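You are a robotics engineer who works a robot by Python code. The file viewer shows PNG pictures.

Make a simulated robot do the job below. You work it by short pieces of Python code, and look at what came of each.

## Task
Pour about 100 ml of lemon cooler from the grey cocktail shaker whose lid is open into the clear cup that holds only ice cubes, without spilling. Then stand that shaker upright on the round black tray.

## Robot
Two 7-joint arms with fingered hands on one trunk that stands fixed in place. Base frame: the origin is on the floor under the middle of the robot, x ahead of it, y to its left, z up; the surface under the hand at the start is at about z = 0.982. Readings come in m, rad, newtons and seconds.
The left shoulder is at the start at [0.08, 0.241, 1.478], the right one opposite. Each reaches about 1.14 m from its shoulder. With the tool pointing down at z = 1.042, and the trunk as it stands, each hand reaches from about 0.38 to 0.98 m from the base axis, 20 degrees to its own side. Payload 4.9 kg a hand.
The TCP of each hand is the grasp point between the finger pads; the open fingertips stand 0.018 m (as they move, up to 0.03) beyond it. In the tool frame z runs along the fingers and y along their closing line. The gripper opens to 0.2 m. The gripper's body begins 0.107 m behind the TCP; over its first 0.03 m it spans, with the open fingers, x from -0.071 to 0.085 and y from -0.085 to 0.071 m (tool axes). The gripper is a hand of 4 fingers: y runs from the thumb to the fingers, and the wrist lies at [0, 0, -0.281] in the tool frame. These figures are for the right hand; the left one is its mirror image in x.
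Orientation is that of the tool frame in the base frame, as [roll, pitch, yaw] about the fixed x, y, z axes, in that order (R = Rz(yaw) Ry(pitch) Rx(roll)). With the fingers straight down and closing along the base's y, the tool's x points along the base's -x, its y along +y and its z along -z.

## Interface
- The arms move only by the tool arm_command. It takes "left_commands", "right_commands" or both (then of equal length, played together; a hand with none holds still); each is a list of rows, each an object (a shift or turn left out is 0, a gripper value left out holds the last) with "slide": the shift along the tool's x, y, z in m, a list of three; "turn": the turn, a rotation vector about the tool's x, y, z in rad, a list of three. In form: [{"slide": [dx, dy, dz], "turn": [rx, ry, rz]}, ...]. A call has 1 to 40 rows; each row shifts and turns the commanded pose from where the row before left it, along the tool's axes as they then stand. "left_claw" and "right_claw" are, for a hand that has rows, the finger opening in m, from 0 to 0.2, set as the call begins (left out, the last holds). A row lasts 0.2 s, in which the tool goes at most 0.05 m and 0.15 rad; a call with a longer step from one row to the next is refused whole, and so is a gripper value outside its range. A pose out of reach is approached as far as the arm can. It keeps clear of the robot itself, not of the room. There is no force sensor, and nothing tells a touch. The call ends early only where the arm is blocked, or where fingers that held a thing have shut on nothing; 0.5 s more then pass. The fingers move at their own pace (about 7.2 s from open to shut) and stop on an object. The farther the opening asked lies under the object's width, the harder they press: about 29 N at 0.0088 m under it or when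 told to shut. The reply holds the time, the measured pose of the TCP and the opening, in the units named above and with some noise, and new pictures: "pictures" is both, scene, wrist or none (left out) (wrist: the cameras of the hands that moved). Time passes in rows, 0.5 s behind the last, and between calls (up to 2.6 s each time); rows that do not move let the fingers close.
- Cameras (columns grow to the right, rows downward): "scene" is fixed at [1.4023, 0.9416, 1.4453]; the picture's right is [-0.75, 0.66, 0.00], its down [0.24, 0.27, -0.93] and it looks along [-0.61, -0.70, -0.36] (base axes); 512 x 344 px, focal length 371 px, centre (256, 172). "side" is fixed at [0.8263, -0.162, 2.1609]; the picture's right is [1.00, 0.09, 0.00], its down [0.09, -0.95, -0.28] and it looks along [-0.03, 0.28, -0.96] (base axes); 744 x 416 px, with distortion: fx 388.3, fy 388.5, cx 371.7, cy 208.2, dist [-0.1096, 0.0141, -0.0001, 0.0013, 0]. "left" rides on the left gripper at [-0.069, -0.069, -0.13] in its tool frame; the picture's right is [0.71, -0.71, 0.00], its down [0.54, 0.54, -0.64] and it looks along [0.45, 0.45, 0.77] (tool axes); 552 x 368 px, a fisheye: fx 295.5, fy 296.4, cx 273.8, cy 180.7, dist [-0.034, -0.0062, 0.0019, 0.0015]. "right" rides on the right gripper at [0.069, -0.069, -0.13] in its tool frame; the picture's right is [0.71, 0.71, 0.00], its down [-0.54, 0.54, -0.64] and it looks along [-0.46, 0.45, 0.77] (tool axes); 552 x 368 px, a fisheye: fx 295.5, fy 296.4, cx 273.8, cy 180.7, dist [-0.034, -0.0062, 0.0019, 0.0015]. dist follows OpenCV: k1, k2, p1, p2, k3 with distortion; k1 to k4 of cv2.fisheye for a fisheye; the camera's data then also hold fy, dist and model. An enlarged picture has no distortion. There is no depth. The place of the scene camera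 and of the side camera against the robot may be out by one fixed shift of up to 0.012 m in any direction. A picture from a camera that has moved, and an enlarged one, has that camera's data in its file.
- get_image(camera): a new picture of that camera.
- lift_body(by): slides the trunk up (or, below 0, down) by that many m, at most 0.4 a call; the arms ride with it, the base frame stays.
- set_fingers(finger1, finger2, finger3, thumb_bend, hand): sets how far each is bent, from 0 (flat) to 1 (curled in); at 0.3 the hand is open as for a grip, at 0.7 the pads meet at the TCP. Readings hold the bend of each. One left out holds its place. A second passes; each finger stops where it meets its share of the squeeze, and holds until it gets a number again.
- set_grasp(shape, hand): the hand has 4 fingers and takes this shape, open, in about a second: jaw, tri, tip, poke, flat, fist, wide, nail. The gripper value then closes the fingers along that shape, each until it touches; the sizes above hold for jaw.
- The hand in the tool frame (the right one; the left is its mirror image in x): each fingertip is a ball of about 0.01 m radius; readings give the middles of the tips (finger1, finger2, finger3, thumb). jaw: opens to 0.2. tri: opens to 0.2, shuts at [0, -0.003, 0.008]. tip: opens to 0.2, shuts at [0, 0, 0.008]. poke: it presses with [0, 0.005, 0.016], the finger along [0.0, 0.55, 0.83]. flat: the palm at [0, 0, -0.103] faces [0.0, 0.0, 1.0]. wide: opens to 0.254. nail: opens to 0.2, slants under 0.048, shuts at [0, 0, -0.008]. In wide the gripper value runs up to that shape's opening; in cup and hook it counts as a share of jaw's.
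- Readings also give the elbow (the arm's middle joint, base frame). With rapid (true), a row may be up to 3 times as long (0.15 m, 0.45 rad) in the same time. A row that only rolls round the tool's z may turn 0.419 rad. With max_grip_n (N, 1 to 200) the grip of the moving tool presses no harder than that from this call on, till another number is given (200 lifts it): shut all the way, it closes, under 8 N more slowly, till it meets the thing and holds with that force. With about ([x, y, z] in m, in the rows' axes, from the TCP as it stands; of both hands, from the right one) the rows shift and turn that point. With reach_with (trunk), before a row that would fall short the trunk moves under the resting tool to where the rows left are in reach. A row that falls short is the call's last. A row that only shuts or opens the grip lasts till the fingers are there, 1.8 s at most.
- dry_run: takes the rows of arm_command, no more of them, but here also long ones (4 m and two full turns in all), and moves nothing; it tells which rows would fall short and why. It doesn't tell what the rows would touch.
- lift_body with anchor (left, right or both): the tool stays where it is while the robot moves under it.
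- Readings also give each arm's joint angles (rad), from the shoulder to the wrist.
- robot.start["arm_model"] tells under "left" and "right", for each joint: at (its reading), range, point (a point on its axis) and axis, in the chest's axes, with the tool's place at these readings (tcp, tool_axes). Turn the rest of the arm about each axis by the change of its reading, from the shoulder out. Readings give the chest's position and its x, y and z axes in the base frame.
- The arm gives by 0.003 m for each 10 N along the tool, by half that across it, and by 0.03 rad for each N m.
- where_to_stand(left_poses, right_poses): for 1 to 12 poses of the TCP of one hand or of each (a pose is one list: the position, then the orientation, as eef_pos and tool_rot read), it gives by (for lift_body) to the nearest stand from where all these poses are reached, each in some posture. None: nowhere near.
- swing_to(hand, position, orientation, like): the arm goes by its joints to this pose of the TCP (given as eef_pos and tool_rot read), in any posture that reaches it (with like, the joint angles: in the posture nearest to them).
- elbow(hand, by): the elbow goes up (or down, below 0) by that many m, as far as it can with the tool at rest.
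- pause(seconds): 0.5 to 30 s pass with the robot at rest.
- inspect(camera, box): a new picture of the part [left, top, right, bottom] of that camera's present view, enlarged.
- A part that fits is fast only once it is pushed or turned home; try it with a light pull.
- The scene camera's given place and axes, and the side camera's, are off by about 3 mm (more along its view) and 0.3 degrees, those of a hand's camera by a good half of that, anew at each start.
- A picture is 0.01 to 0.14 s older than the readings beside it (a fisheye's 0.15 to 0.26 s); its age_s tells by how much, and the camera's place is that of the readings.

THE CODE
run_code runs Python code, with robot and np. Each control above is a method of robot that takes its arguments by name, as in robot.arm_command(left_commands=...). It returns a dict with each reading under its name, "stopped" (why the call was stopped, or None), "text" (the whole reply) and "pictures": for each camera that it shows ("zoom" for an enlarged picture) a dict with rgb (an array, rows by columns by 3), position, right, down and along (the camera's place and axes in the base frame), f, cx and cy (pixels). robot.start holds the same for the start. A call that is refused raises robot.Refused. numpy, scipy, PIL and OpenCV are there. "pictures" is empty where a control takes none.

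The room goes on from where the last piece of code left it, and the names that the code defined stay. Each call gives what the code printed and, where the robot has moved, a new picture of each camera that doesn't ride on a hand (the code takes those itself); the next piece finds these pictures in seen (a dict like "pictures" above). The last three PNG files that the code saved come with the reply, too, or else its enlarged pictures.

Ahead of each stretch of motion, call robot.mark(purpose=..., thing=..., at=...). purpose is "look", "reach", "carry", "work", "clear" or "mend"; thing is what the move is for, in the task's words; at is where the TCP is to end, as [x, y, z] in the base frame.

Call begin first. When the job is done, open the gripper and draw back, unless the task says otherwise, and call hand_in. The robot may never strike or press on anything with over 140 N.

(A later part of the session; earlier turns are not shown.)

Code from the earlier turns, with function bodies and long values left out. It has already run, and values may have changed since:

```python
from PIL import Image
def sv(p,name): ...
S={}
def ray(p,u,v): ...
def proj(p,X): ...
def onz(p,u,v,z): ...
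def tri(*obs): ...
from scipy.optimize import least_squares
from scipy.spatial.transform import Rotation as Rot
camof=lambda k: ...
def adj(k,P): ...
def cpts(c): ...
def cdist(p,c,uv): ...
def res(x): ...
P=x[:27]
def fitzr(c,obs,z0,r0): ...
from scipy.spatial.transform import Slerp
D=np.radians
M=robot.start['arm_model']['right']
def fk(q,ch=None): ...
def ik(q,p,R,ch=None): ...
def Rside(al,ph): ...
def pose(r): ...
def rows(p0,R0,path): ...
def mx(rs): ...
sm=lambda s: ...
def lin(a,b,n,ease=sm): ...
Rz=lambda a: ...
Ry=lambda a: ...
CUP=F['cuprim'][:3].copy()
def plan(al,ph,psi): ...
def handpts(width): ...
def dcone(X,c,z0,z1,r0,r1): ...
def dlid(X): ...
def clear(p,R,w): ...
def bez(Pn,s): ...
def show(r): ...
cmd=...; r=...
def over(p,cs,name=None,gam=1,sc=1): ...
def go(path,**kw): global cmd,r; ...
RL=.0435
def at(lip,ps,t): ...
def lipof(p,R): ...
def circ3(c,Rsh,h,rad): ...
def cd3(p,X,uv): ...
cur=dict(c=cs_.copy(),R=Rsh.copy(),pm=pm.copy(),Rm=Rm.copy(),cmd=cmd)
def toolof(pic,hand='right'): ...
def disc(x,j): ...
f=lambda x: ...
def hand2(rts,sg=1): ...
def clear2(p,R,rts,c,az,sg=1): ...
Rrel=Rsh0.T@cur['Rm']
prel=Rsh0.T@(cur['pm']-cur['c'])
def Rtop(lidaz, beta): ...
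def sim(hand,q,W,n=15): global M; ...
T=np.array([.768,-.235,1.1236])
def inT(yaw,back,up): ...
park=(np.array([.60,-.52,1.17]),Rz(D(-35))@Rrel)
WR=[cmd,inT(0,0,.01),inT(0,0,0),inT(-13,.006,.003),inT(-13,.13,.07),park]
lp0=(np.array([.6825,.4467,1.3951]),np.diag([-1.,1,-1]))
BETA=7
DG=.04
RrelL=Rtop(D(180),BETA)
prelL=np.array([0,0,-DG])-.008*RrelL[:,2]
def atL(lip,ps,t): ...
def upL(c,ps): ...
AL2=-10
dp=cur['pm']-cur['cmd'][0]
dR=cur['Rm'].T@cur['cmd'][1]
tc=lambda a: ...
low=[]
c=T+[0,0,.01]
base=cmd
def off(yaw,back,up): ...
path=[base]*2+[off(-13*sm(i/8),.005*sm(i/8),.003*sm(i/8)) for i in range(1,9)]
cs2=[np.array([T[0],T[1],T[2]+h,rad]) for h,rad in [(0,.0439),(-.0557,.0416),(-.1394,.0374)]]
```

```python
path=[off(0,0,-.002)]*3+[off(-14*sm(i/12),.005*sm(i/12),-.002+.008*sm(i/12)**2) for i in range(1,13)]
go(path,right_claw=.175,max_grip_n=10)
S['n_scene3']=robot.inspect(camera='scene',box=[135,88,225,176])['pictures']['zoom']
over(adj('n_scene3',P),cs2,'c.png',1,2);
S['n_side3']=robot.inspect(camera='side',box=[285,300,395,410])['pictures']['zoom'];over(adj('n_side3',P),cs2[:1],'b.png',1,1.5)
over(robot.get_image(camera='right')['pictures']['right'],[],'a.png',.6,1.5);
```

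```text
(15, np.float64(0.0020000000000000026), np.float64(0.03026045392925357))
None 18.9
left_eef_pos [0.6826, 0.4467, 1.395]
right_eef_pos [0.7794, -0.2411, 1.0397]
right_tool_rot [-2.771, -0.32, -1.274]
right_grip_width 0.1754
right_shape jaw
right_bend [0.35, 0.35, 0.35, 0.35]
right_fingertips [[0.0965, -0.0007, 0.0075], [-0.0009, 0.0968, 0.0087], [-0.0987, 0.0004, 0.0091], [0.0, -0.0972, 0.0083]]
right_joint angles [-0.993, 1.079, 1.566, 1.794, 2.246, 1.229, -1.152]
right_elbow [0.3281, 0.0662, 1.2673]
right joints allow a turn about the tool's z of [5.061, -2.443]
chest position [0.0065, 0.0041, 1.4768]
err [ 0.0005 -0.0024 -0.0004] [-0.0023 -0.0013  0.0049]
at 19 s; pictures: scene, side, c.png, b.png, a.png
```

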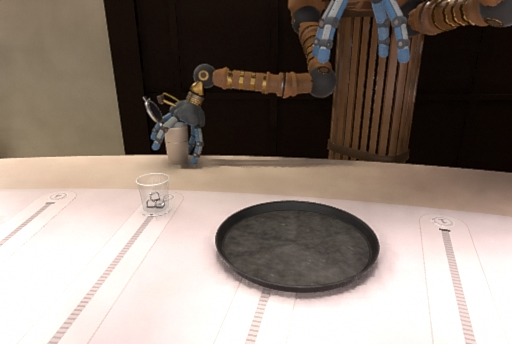

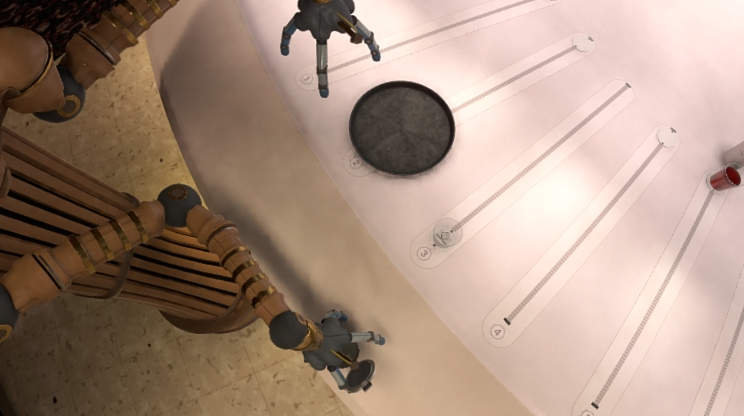

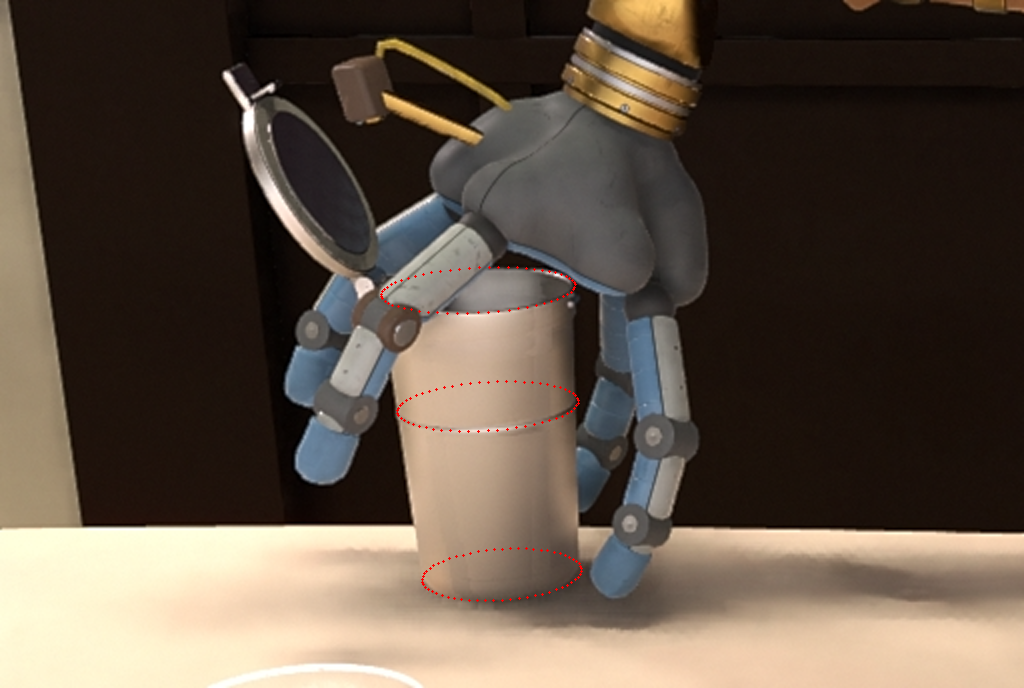

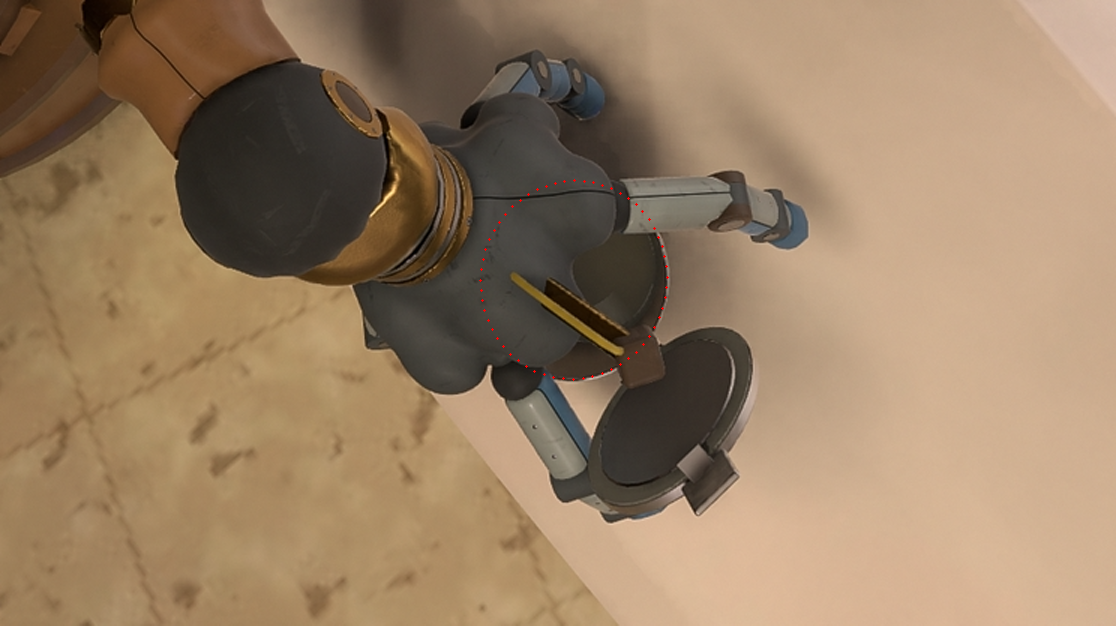

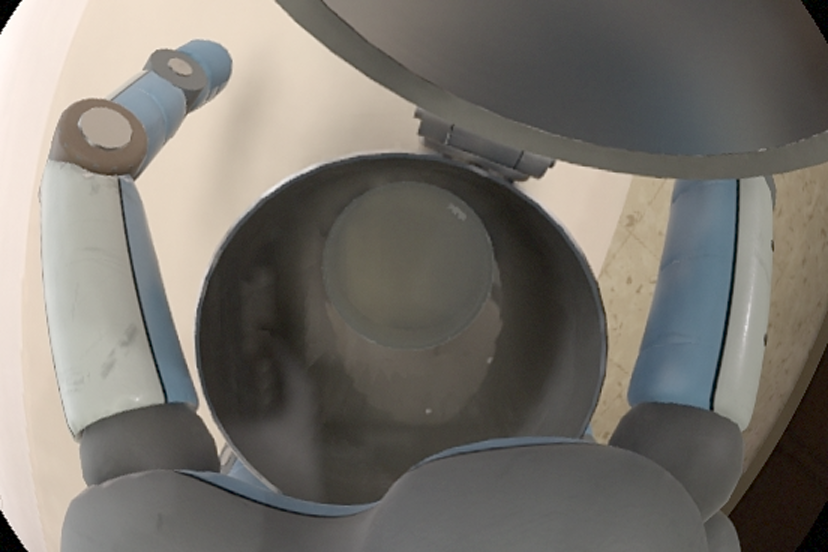

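```python
S['r7']=robot.get_image(camera='right')['pictures']['right']
uv=np.array([(196,340),(250,205),(400,152),(560,210),(608,350),(225,455)])/1.5
s=least_squares(lambda x:cdist(S['r7'],[*x,.0439],uv),T,x_scale=.01); print(s.x,s.fun)
hg=onz(S['r7'],485/1.5,146/1.5,s.x[2]+.004)-s.x; print(hg,np.degrees(np.arctan2(hg[1],hg[0])))
uv=np.array([(324,262),(408,181),(494,265),(408,349),(348,322),(468,324)])/1.5
s2=least_squares(lambda x:cdist(S['r7'],[*x,.037],uv),[T[0],T[1],1.03],x_scale=.01); print('liq',s2.x,s2.fun)
tab=tri((adj('n_scene3',P),235/2,69/2),(adj('n_side3',P),718/1.5,495/1.5)); print(tab,np.degrees(np.arctan2(*(tab[0]-T)[[1,0]])))
T2=np.array([.7685,-.2365,1.122]); PSG=134
n=24
Rw=cmd[1]; pw=cmd[0]; bk=-Rz(D(-24))[:,0]
park=(np.array([.62,-.55,1.16]),Rz(D(-14))@Rw)
from scipy.interpolate import CubicSpline
spl=CubicSpline([0,.22,.42,.7,1],[pw,pw+.085*bk+[0,0,.05],pw+.16*bk+[0,-.03,.10],[.585,-.37,1.16],park[0]],bc_type=((1,.38*bk+np.array([0,0,.22])),'natural'))
pathR=[]
for i in range(1,n+1):
    u=sm(min(1,i/18)); pathR.append((spl(u),Rz(D(-14)*sm(max(0,(u-.3)/.7)))@Rw))
preL=upL(T2+Rz(D(PSG))@[.018,0,.085],PSG); slL=Slerp([0,1],Rot.from_matrix([lp0[1],preL[1]])); pathL=[]
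for i in range(1,n+1):
    u=sm(max(0,(i-0)/n)); pathL.append((bez([lp0[0],lp0[0]+[0,-.2,0],preL[0]+[-.06,.14,.12],preL[0]],u),slL(u).as_matrix()))
qR=np.array(r['right_joint angles']);qL=np.array(r['left_joint angles'])
def body(hand,q,p,R,w):
    global M
    M=robot.start['arm_model'][hand]; q,e=ik(q,p,R); ps=fk(q)[2]; H,rad,_=hand2([w]*4,1 if hand=='right' else -1)
    X=np.vstack([np.linspace(ps[1],ps[3],12),np.linspace(ps[3],ps[5],12),np.linspace(ps[5],p-.14*R[:,2],5),H@R.T+p]); return q,X,np.r_[[.06]*29,rad]
for a,b in zip(pathR,pathL):
    qR,X,ra=body('right',qR,*a,.097); qL,Y,rb=body('left',qL,*b,.09)
    print(a[0].round(3),clear2(a[0]+dp,a[1],[.097]*4,T2,D(PSG-180)).min().round(3),b[0].round(3),clear2(*b,[.08]*4,T2,D(PSG-180),-1).min().round(3),(np.linalg.norm(X[:,None]-Y,axis=2)-ra[:,None]-rb).min().round(3))
rR=rows(*cmd,pathR); rL=rows(*lp0,pathL); print(mx(rR),mx(rL)); print(robot.dry_run(right_commands=rR,left_commands=rL)['text'])
```

```text
[ 0.7672 -0.235   1.1257] [-3.0994  0.617  -1.487   3.6879 -3.0882  3.6159]
[ 0.0344 -0.0319  0.004 ] -42.80857478303991
liq [ 0.7679 -0.2344  1.0164] [-0.0113  0.0494  0.1115  0.5613 -0.2636 -0.4426]
(array([ 0.843 , -0.3059,  1.2243]), [np.float64(0.0006360002227449575), np.float64(0.0006360002227449469)]) -43.40014997472243
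[ 0.776 -0.237  1.042] 0.007 [0.683 0.444 1.395] 0.612 0.23
[ 0.767 -0.233  1.048] 0.01 [0.683 0.435 1.395] 0.604 0.224
[ 0.753 -0.227  1.056] 0.015 [0.683 0.42  1.395] 0.591 0.215
[ 0.735 -0.219  1.068] 0.014 [0.683 0.4   1.393] 0.574 0.201
[ 0.713 -0.209  1.082] 0.013 [0.683 0.375 1.391] 0.552 0.185
[ 0.687 -0.199  1.1  ] 0.017 [0.684 0.345 1.388] 0.526 0.167
[ 0.66  -0.193  1.121] 0.033 [0.684 0.31  1.383] 0.497 0.148
[ 0.634 -0.203  1.14 ] 0.047 [0.686 0.271 1.376] 0.463 0.138
[ 0.611 -0.236  1.151] 0.054 [0.687 0.228 1.368] 0.428 0.144
[ 0.595 -0.287  1.157] 0.066 [0.69  0.183 1.357] 0.39 0.165
[ 0.586 -0.345  1.16 ] 0.094 [0.693 0.136 1.344] 0.344 0.197
[ 0.585 -0.397  1.16 ] 0.115 [0.696 0.089 1.33 ] 0.295 0.173
[ 0.591 -0.442  1.16 ] 0.141 [0.701 0.043 1.314] 0.247 0.144
[ 0.598 -0.479  1.16 ] 0.165 [ 0.706 -0.001  1.298] 0.204 0.119
[ 0.607 -0.509  1.16 ] 0.185 [ 0.711 -0.043  1.28 ] 0.166 0.101
[ 0.614 -0.531  1.16 ] 0.201 [ 0.718 -0.081  1.263] 0.135 0.09
[ 0.618 -0.545  1.16 ] 0.209 [ 0.724 -0.115  1.246] 0.112 0.088
[ 0.62 -0.55  1.16] 0.211 [ 0.731 -0.145  1.229] 0.095 0.093
[ 0.62 -0.55  1.16] 0.211 [ 0.737 -0.169  1.214] 0.071 0.102
[ 0.62 -0.55  1.16] 0.211 [ 0.743 -0.189  1.201] 0.052 0.105
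[ 0.62 -0.55  1.16] 0.211 [ 0.748 -0.204  1.19 ] 0.036 0.105
[ 0.62 -0.55  1.16] 0.211 [ 0.752 -0.214  1.182] 0.026 0.105
[ 0.62 -0.55  1.16] 0.211 [ 0.754 -0.221  1.177] 0.02 0.099
[ 0.62 -0.55  1.16] 0.211 [ 0.755 -0.223  1.175] 0.019 0.098
(24, np.float64(0.057969823444277736), np.float64(0.04194376247738997)) (24, np.float64(0.049249497268368955), np.float64(0.09926420005399238))
every row is in reach
left fingertips at the last pose, as now bent (base frame): [[0.751, -0.336, 1.178], [0.863, -0.228, 1.178], [0.756, -0.116, 1.159], [0.644, -0.225, 1.159]]
right fingertips at the last pose, as now bent (base frame): [[0.628, -0.647, 1.183], [0.534, -0.57, 1.118], [0.619, -0.462, 1.121], [0.713, -0.539, 1.187]]
at 19 s; pictures: scene, side
```

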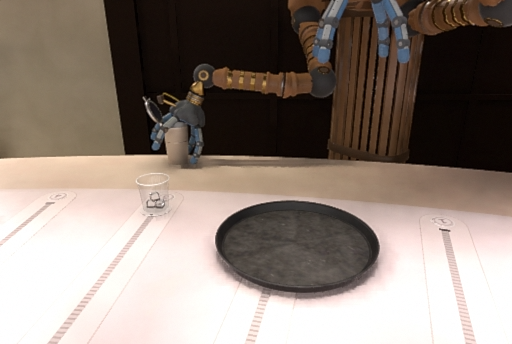

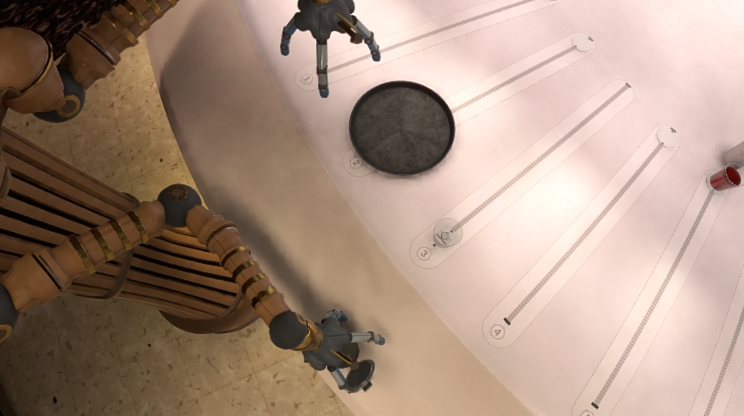

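```python
PSG=137; T2=np.array([.768,-.236,1.1225]); n=27
pathR=[]
for i in range(1,n+1):
    u=sm(min(1,i/22)); pathR.append((spl(u),Rz(D(-14)*sm(max(0,(u-.3)/.7)))@Rw))
preL=upL(T2+Rz(D(PSG))@[.016,0,.085],PSG); slL=Slerp([0,1],Rot.from_matrix([lp0[1],preL[1]])); pathL=[]
for i in range(1,n+1):
    u=sm(max(0,(i-2)/(n-2))); pathL.append((bez([lp0[0],lp0[0]+[0,-.2,0],preL[0]+[-.06,.14,.12],preL[0]],u),slL(u).as_matrix()))
rR=rows(*cmd,pathR); rL=rows(*lp0,pathL); print(mx(rR),mx(rL))
robot.mark(purpose='mend',thing='grey cocktail shaker: right hand clear, left hand takes it from above',at=[float(v) for v in upL(T2,PSG)[0]])
r=robot.arm_command(right_commands=rR,left_commands=rL,left_claw=.14); cmd=pathR[-1]; cmdL=pathL[-1]; print(r['text'])
def poseL(r): return np.array(r['left_eef_pos']),Rot.from_euler('xyz',r['left_tool_rot']).as_matrix()
p,R=poseL(r); print('err',p-cmdL[0],Rot.from_matrix(R@cmdL[1].T).as_rotvec())
S['l1']=robot.get_image(camera='left')['pictures']['left']
cs2=[np.array([T2[0],T2[1],T2[2]+h,rad]) for h,rad in [(0,.0439),(-.0557,.0416),(-.1394,.0374)]]
over(S['l1'],cs2,'a.png',.8,2)
S['o_scene']=robot.inspect(camera='scene',box=[135,78,225,176])['pictures']['zoom'];over(adj('o_scene',P),cs2,'c.png',1,2);
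S['o_side']=robot.inspect(camera='side',box=[285,300,395,410])['pictures']['zoom'];over(adj('o_side',P),cs2[:1],'b.png',1,1.5);
```

```text
(27, np.float64(0.04743159103862896), np.float64(0.03423069280870061)) (27, np.float64(0.04745042112080676), np.float64(0.09233565809341009))
clock: 25.6
left_eef_pos: [0.7532, -0.2266, 1.1753]
left_tool_rot: [3.055, 0.087, 1.606]
left_grip_width: 0.1392
left_shape: jaw
left_bend: [0.42, 0.42, 0.42, 0.43]
left_fingertips: [[-0.079, 0.0001, 0.0079], [-0.0004, 0.0792, 0.0083], [0.0787, 0.0007, 0.0074], [-0.001, -0.079, 0.0099]]
left_joint angles: [-0.084, 1.552, -1.587, 1.089, 1.504, -1.435, 1.211]
left_elbow: [0.5215, 0.1613, 1.4727]
right_eef_pos: [0.6207, -0.5537, 1.1599]
right_tool_rot: [-2.767, -0.317, -1.523]
right_grip_width: 0.1754
right_shape: jaw
right_bend: [0.35, 0.35, 0.35, 0.35]
right_fingertips: [[0.0965, -0.0007, 0.0075], [-0.0008, 0.0969, 0.0082], [-0.0987, 0.0004, 0.0091], [0.0, -0.0972, 0.0083]]
right_joint angles: [-0.506, 1.169, 1.473, 2.129, 2.262, 1.555, -1.613]
right_elbow: [0.4622, -0.0745, 1.3063]
left joints allow a turn about the tool's z of: [4.189, -1.745]
right joints allow a turn about the tool's z of: [5.236, -1.92]
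trunk travel left (down, up): [-0.496, 0.344]
chest position: [0.0084, -0.0, 1.4785]
chest axes: [[1.0, 0.0, -0.0054], [0.0, 1.0, 0.001], [0.0054, -0.001, 1.0]]
err [-0.0024 -0.0022 -0.0001] [-0.0007 -0.      0.004 ]
at 26 s; pictures: scene, side, a.png, c.png, b.png
```

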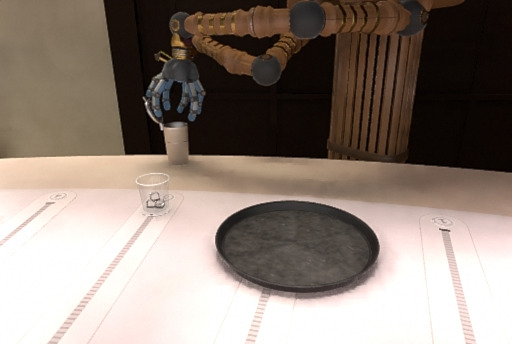

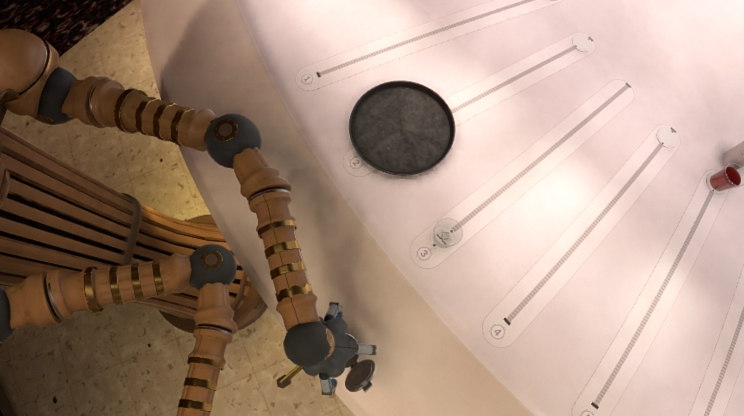

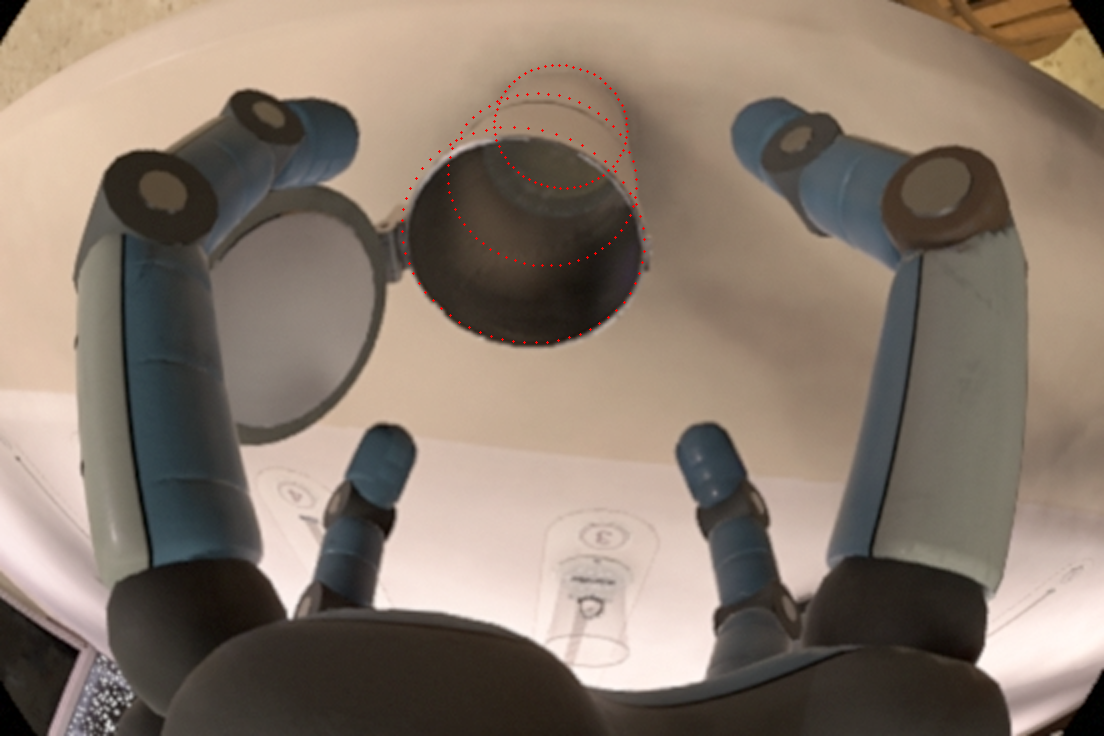

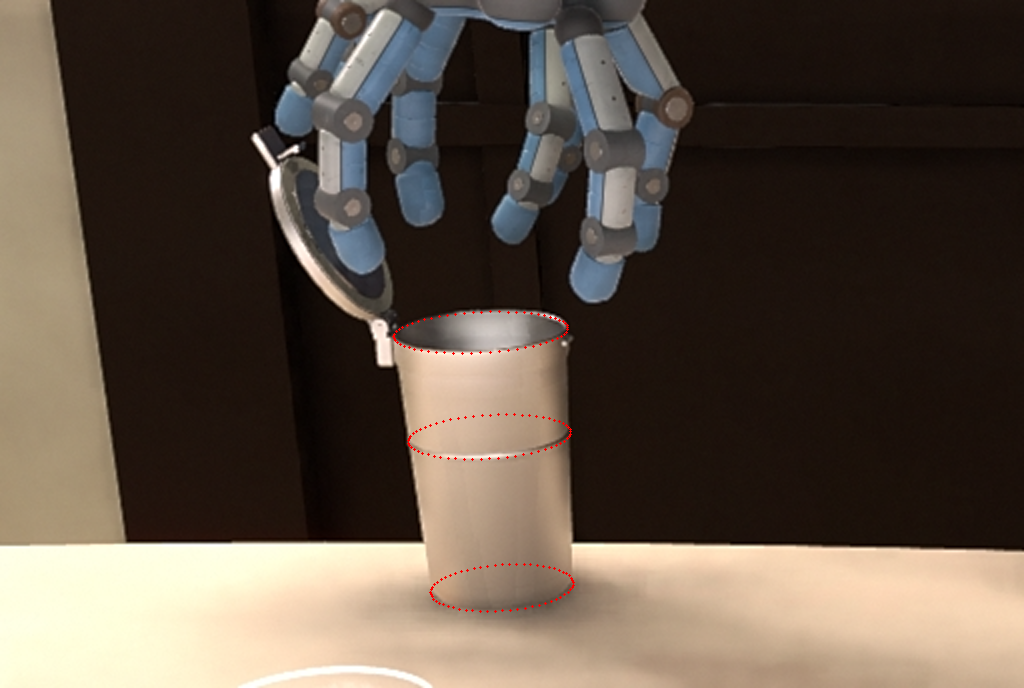

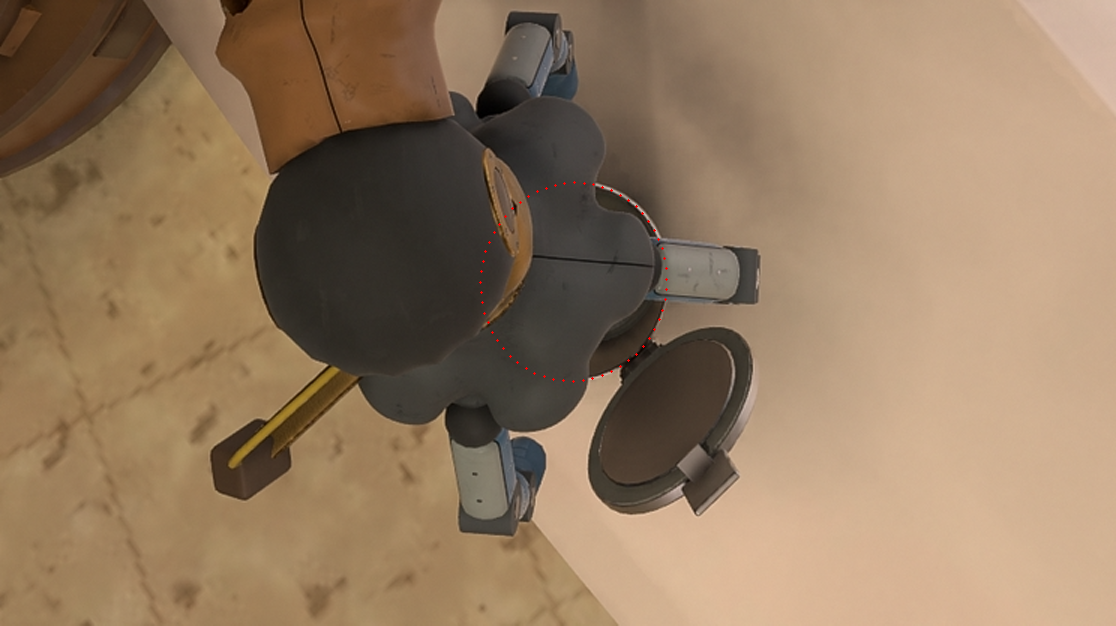

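```python
def goL(path,**kw):
    global cmdL,r
    rs=rows(*cmdL,path); print(mx(rs)); r=robot.arm_command(left_commands=rs,**kw); cmdL=path[-1]
    print(r['stopped'],r['clock'])
    for k in r:
        if k.startswith('left_') or k=='chest position': print(k,r[k])
    p,R=poseL(r); print('err',p-cmdL[0],Rot.from_matrix(R@cmdL[1].T).as_rotvec()); return r
dL=np.array([.0032,.0034,0])
gL=upL(T2+dL,PSG)
path=[(bez([cmdL[0],gL[0]+Rz(D(PSG))@[.005,0,.05],gL[0]],sm(i/8)),gL[1]) for i in range(1,9)]
print(np.min([clear2(p-dL,R,[.07]*4,T2,D(PSG-180),-1) for p,R in path],0))
robot.mark(purpose='reach',thing='grey cocktail shaker whose lid is open',at=[float(v) for v in gL[0]])
goL(path,left_claw=.118)
S['l2']=robot.get_image(camera='left')['pictures']['left']; over(S['l2'],cs2,'a.png',.8,2)
S['o_scene']=robot.inspect(camera='scene',box=[135,78,225,176])['pictures']['zoom'];over(adj('o_scene',P),cs2,'c.png',1,2);
```

```text
[0.0137 0.013  0.0179 0.0179 0.0667 0.0063 0.0282]
(8, np.float64(0.01635712702296182), np.float64(5.385864616396113e-17))
None 27.5
left_eef_pos [0.7681, -0.2331, 1.0918]
left_tool_rot [3.056, 0.087, 1.606]
left_grip_width 0.1169
left_shape jaw
left_bend [0.47, 0.47, 0.47, 0.47]
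left_fingertips [[-0.0682, 0.0005, 0.0088], [-0.0005, 0.0675, 0.0082], [0.068, 0.0001, 0.0083], [0.0001, -0.0684, 0.0075]]
left_joint angles [-0.14, 1.457, -1.63, 0.955, 1.464, -1.34, 1.145]
left_elbow [0.5153, 0.1386, 1.4216]
chest position [0.0093, -0.0016, 1.4779]
err [-0.0024 -0.0012  0.0014] [-0.0008  0.001   0.004 ]
at 27 s; pictures: scene, side, a.png, c.png
```

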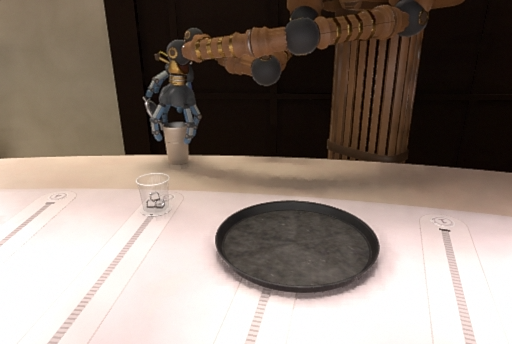

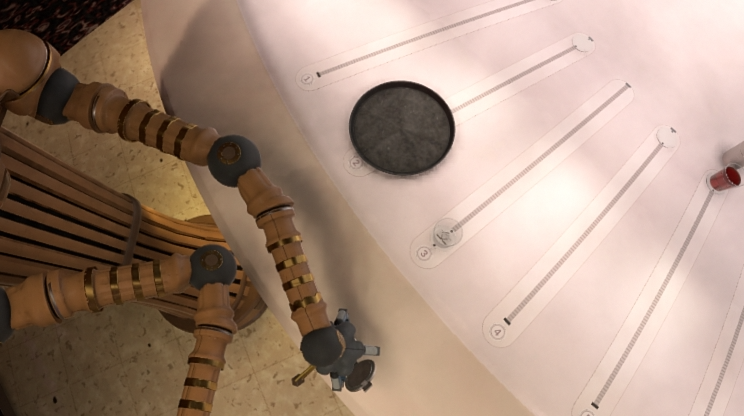

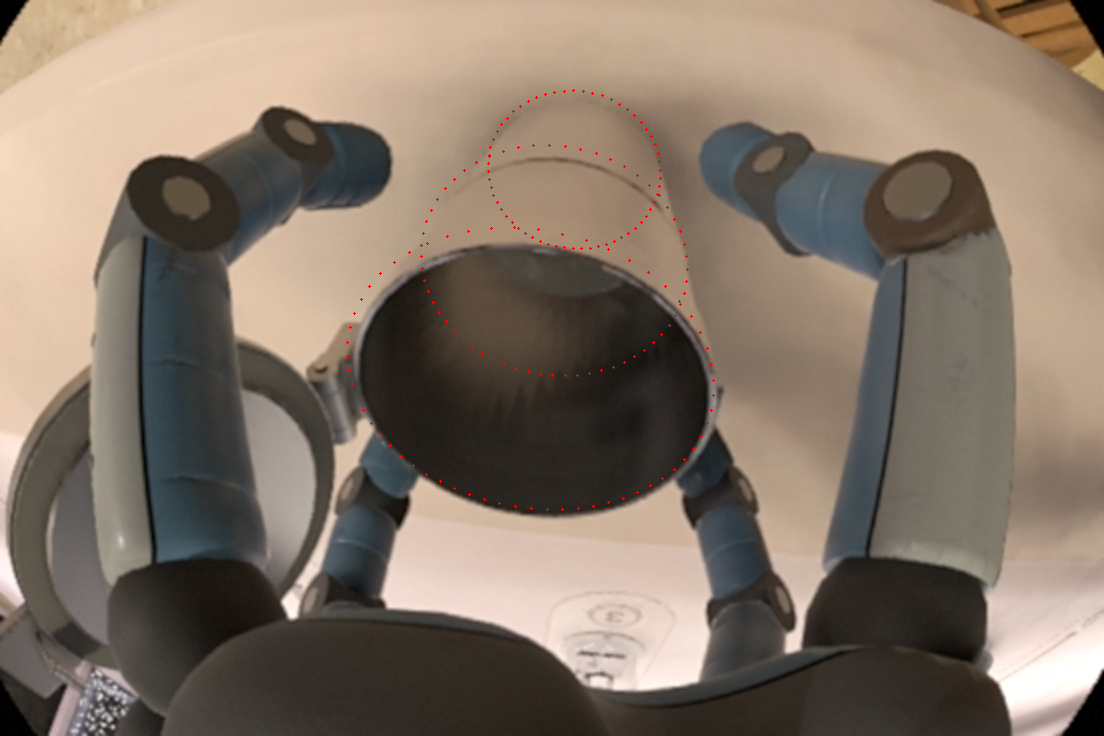

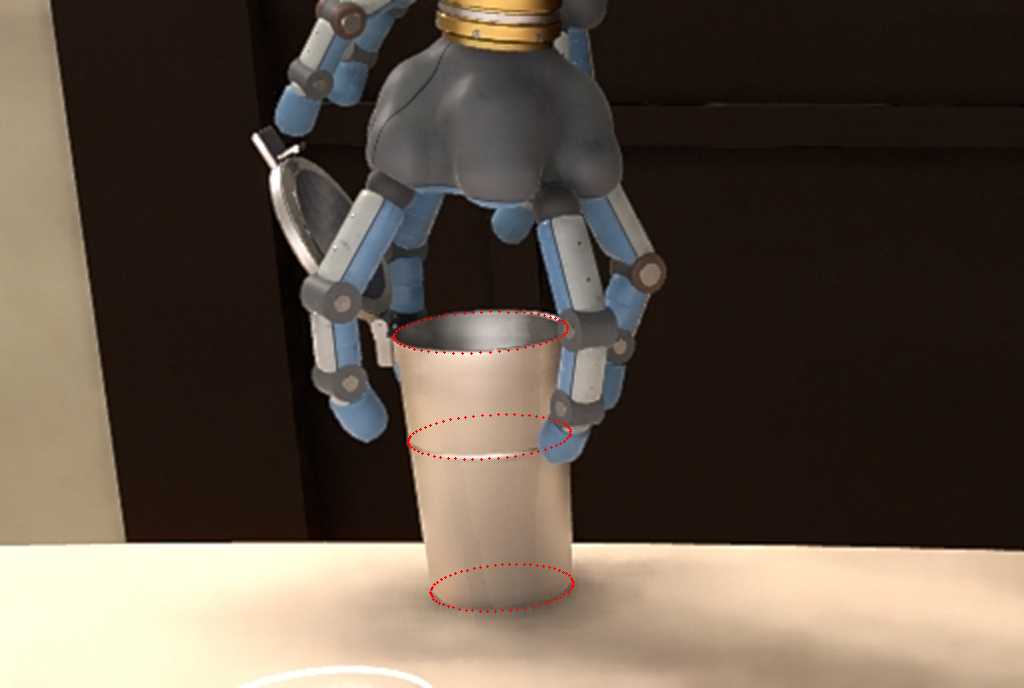

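```python
goL([cmdL],left_claw=.074)
S['l3']=robot.get_image(camera='left')['pictures']['left']; over(S['l3'],cs2,'a.png',.8,2)
S['o_scene']=robot.inspect(camera='scene',box=[135,78,225,176])['pictures']['zoom'];over(adj('o_scene',P),cs2,'c.png',1,2);
```

```text
(1, np.float64(0.0), np.float64(0.0))
None 29.4
left_eef_pos [0.7685, -0.2339, 1.0914]
left_tool_rot [3.058, 0.083, 1.602]
left_grip_width 0.0819
left_shape jaw
left_bend [0.55, 0.55, 0.55, 0.54]
left_fingertips [[-0.0484, -0.0006, 0.0064], [0.0002, 0.0469, 0.0063], [0.0479, 0.0002, 0.0068], [-0.0002, -0.048, 0.007]]
left_joint angles [-0.141, 1.456, -1.628, 0.953, 1.464, -1.342, 1.145]
left_elbow [0.514, 0.1381, 1.4232]
chest position [0.0097, -0.0019, 1.4778]
err [-0.002 -0.002  0.001] [ 0.0032  0.0031 -0.0002]
at 29 s; pictures: scene, side, a.png, c.png
```

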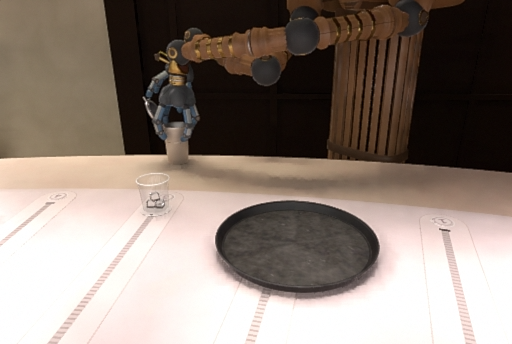

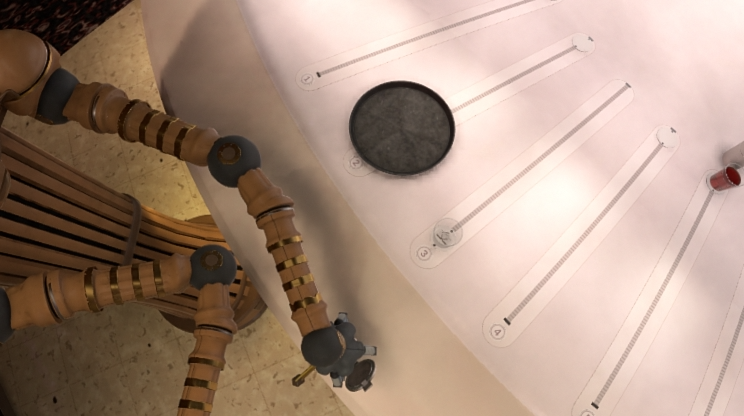

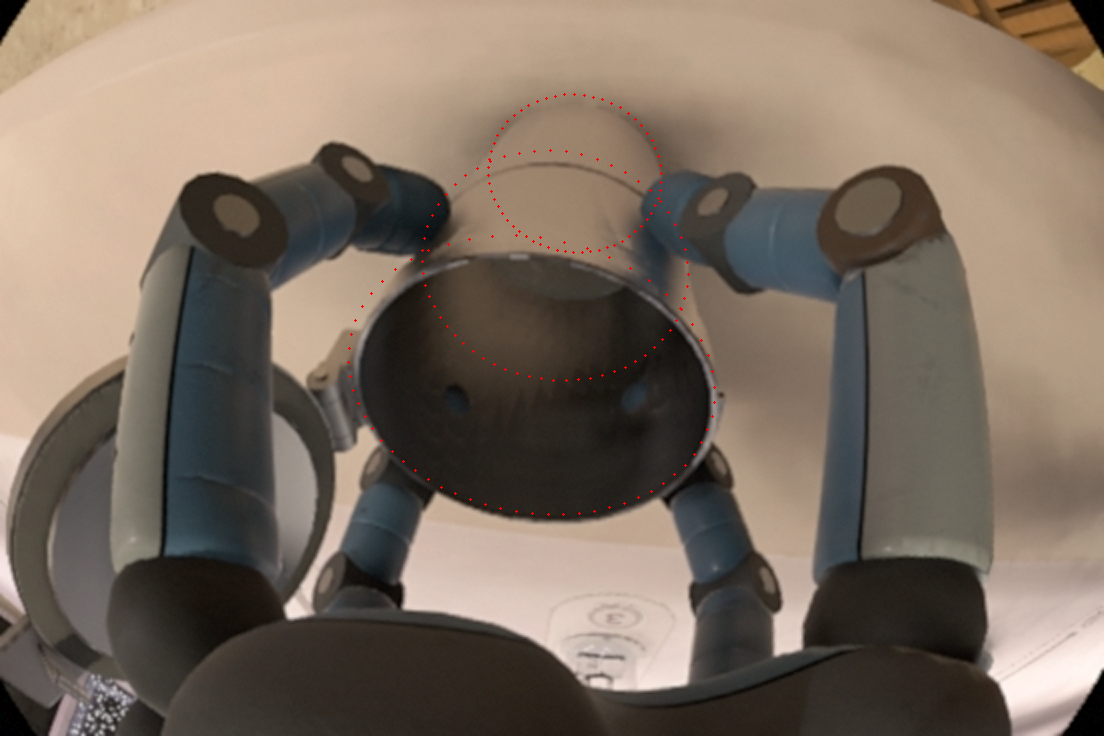

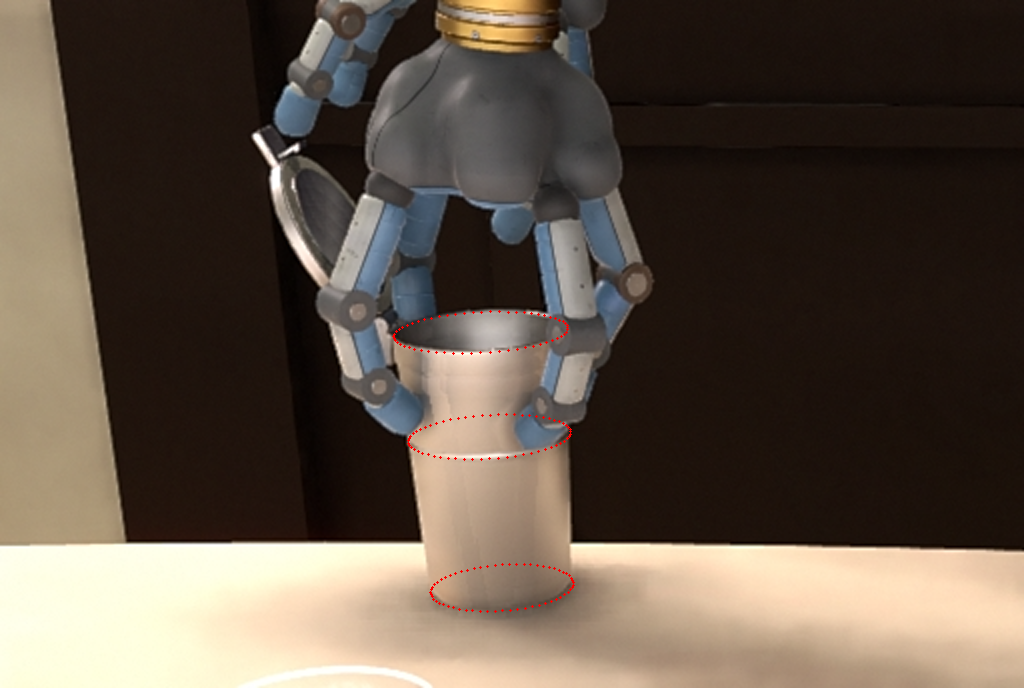

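```python
gmL=poseL(r); gcL=cmdL
S['l3z']=robot.inspect(camera='left',box=[150,30,400,280])['pictures']['zoom']
PSI=172; LIP=CUP+[0,0,.04]-.012*Rz(D(PSI))[:,0]
robot.mark(purpose='carry',thing='grey cocktail shaker, to the clear cup with ice cubes',at=[float(v) for v in atL(LIP,PSI,55)[0]])
goL(lin(cmdL,(cmdL[0]+[.004,.008,.04],cmdL[1]),5))
S['l4z']=robot.inspect(camera='left',box=[150,30,400,280])['pictures']['zoom']
Image.fromarray(np.hstack([S['l3z']['rgb'],S['l4z']['rgb'],(S['l3z']['rgb']//2+S['l4z']['rgb']//2)])).save('a.png')
S['o_scene']=robot.inspect(camera='scene',box=[135,78,225,176])['pictures']['zoom'];over(adj('o_scene',P),[c+[.004,.008,.04,0] for c in cs2],'c.png',1,2);
```

```text
(5, np.float64(0.012132389706896023), np.float64(5.108236416261322e-17))
None 30.9
left_eef_pos [0.7735, -0.226, 1.1326]
left_tool_rot [3.056, 0.084, 1.603]
left_grip_width 0.0813
left_shape jaw
left_bend [0.55, 0.55, 0.55, 0.54]
left_fingertips [[-0.0484, -0.0006, 0.0064], [0.0002, 0.0469, 0.0063], [0.0479, 0.0002, 0.0068], [-0.0002, -0.048, 0.007]]
left_joint angles [-0.115, 1.494, -1.592, 0.988, 1.471, -1.395, 1.147]
left_elbow [0.5194, 0.149, 1.4427]
chest position [0.0097, -0.0018, 1.4779]
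err [-0.001  -0.0021  0.0022] [0.0022 0.0011 0.001 ]
at 31 s; pictures: scene, side, a.png, c.png
```

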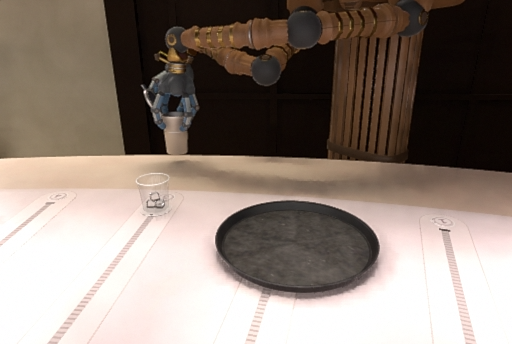

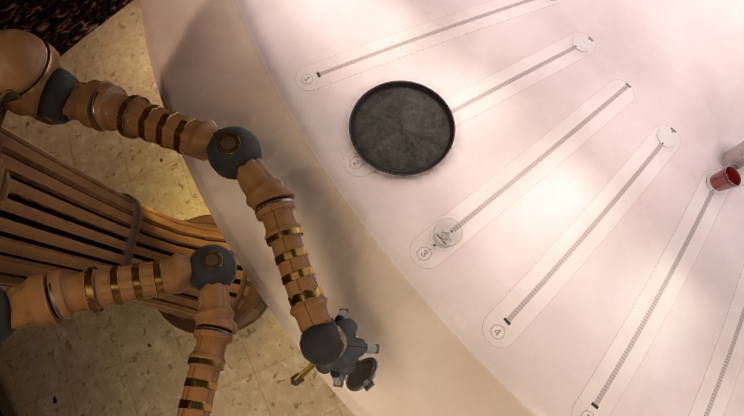

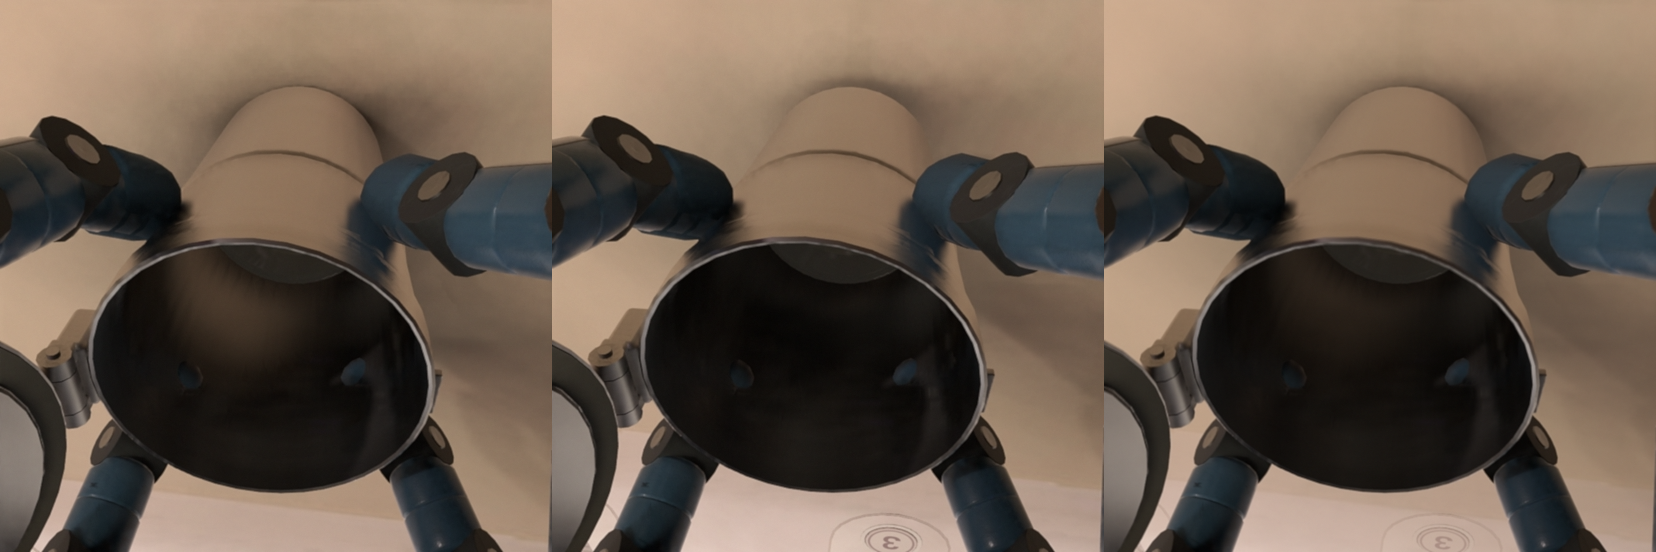

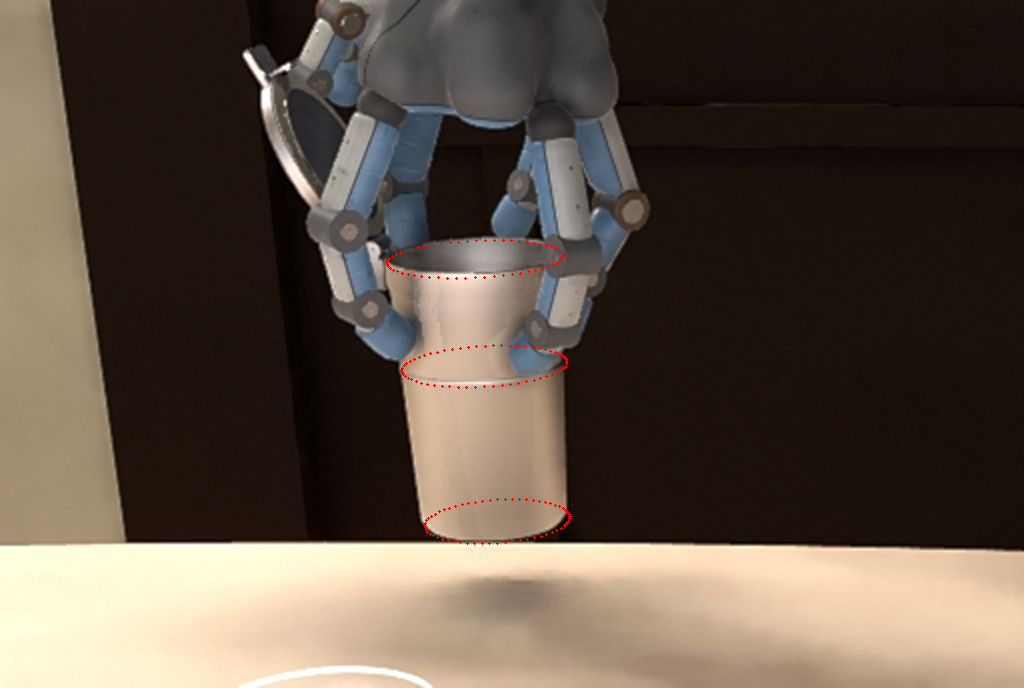

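```python
def seg(r_,x): x=np.clip(x/r_,-1,1); return r_**2*(np.arccos(x)-x*np.sqrt(1-x*x))
def held(t,H=.136,rt=.0425,rb=.0357,gap=0):
    h=np.linspace(0,H,2000); r_=rt+(rb-rt)*h/H
    rg=rt+(rb-rt)*gap/H
    return np.trapezoid(seg(r_,rg-(h-gap)/np.tan(D(t))),h)*1e6
print([(t,round(held(t))) for t in range(56,88,2)])
# in-hand pose, relative to the commanded tool pose
RsL=Rz(D(PSG)); T2=np.array([.7685,-.235,1.123])
RrelL=RsL.T@gmL[1]; prelL=RsL.T@(gmL[0]-T2); print(prelL)
eL=np.array([-.0015,-.001,.0015]); dRL=gmL[1].T@gcL[1]
tcL=lambda a:(a[0]-eL,a[1]@dRL)
def shpose(p,R): Rs_=R@RrelL.T; return p-Rs_@prelL,Rs_
def cupclear(p,R):
    c_,Rs_=shpose(p,R); X=np.vstack([circ3(c_,Rs_,h,.044+.047*h)[::20] for h in np.linspace(0,-.14,29)])
    H,rad,_=hand2([.048]*4,-1); Y=H@R.T+p
    return np.array([dcone(X,CUP,1.0,1.091,.031,.042).min(),(dcone(Y,CUP,1.0,1.091,.031,.042)-rad).min(),X[:,2].min()])
c_,Rs_=shpose(cmdL[0]+eL,cmdL[1]@dRL.T); lipS=c_+RL*Rs_[:,0]
PSI=175; LIP=CUP+[0,0,.032]-.011*Rz(D(PSI))[:,0]
n=22; lipE=LIP+[0,0,.018]
path=[]
for i in range(1,n+1):
    u=sm(i/n); path.append(atL(bez([lipS,lipS+[.08,.1,.05],lipE+[-.01,-.14,.05],lipE],u),PSG+(PSI-PSG)*u,53*u))
for p,R in path[::2]+path[-1:]: print(p,cupclear(p,R))
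for t in (60,65,70,75,80,84): print(t,cupclear(*atL(LIP,PSI,t)))
pathC=[tcL(a) for a in path]
rs=rows(*cmdL,pathC+[tcL(atL(LIP,PSI,t)) for t in (60,66,72,78,84)]); print(mx(rs)); print(robot.dry_run(left_commands=rs)['text'])
sim('left',np.array(r['left_joint angles']),[cmdL]+path[3::3]+[atL(LIP,PSI,t) for t in (60,72,84)],5);
```

```text
[(56, 334), (58, 311), (60, 286), (62, 259), (64, 232), (66, 205), (68, 178), (70, 152), (72, 127), (74, 104), (76, 82), (78, 61), (80, 43), (82, 26), (84, 13), (86, 3)]
[ 0.0008 -0.0008 -0.0316]
[ 0.7747 -0.2231  1.1331] [0.3391 0.3178 1.0245]
[ 0.7882 -0.2098  1.141 ] [0.3208 0.3033 1.031 ]
[ 0.8158 -0.1864  1.1534] [0.2861 0.2754 1.0413]
[ 0.8576 -0.1556  1.166 ] [0.2378 0.2352 1.0522]
[ 0.9103 -0.1196  1.1756] [0.1816 0.183  1.0612]
[ 0.967  -0.0796  1.1802] [0.1271 0.1284 1.0668]
[ 1.0187 -0.0367  1.1795] [0.0834 0.0804 1.0689]
[1.0582 0.0071 1.1745] [0.0544 0.0498 1.0681]
[1.082  0.0485 1.1673] [0.037  0.0364 1.0657]
[1.0922 0.0822 1.1604] [0.0274 0.0286 1.0629]
[1.0946 0.102  1.156 ] [0.0232 0.0243 1.0611]
[1.0948 0.1047 1.1554] [0.0228 0.0236 1.0609]
60 [0.0132 0.0084 1.0575]
65 [0.0167 0.0089 1.0686]
70 [0.0202 0.0086 1.0801]
75 [0.0235 0.0073 1.0919]
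80 [0.0266 0.0062 1.1039]
84 [0.029  0.0054 1.1137]
(27, np.float64(0.03491006187622874), np.float64(0.12217304763960304))
every row is in reach
left fingertips at the last pose, as now bent (base frame): [[1.082, 0.07, 1.196], [1.088, 0.137, 1.195], [1.089, 0.137, 1.128], [1.083, 0.07, 1.128]]
[-0.05  1.5  -1.58  1.02  1.44 -1.34  1.17] 0.0001 min q6 1.34 elbow [0.52 0.18 1.44] wrist [ 0.76 -0.16  1.42] [ 0.8   -0.199  1.147]
[ 0.05  1.51 -1.58  1.07  1.37 -1.23  1.24] 0.0 min q6 1.23 elbow [0.53 0.23 1.45] wrist [ 0.78 -0.1   1.43] [ 0.858 -0.156  1.166]
[ 0.13  1.5  -1.58  1.04  1.27 -1.06  1.29] 0.0 min q6 1.06 elbow [0.53 0.26 1.44] wrist [ 0.81 -0.04  1.42] [ 0.939 -0.1    1.179]
[ 0.18  1.46 -1.59  0.95  1.12 -0.87  1.38] 0.0 min q6 0.87 elbow [0.52 0.28 1.43] wrist [0.85 0.02 1.39] [ 1.019 -0.037  1.179]
[ 0.23  1.42 -1.62  0.91  0.91 -0.71  1.56] 0.0 min q6 0.71 elbow [0.52 0.3  1.41] wrist [0.86 0.07 1.35] [1.072 0.028 1.171]
[ 0.29  1.38 -1.64  0.93  0.65 -0.64  1.79] 0.0 min q6 0.64 elbow [0.51 0.33 1.39] wrist [0.86 0.11 1.31] [1.092 0.082 1.16 ]
[ 0.32  1.35 -1.63  0.95  0.52 -0.63  1.89] 0.0001 min q6 0.63 elbow [0.51 0.34 1.38] wrist [0.85 0.13 1.3 ] [1.095 0.105 1.155]
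[ 0.34  1.26 -1.59  0.99  0.2  -0.6   2.08] 0.0 min q6 0.6 elbow [0.49 0.35 1.34] wrist [0.84 0.13 1.25] [1.093 0.105 1.143]
[ 0.37  1.12 -1.48  1.03 -0.3  -0.58  2.33] 0.0 min q6 0.58 elbow [0.47 0.35 1.29] wrist [0.81 0.13 1.21] [1.087 0.105 1.153]
[ 0.36  1.   -1.36  0.99 -0.86 -0.55  2.67] 0.0 min q6 0.55 elbow [0.45 0.34 1.24] wrist [0.8  0.13 1.16] [1.08  0.106 1.161]
at 31 s; pictures: scene, side
```

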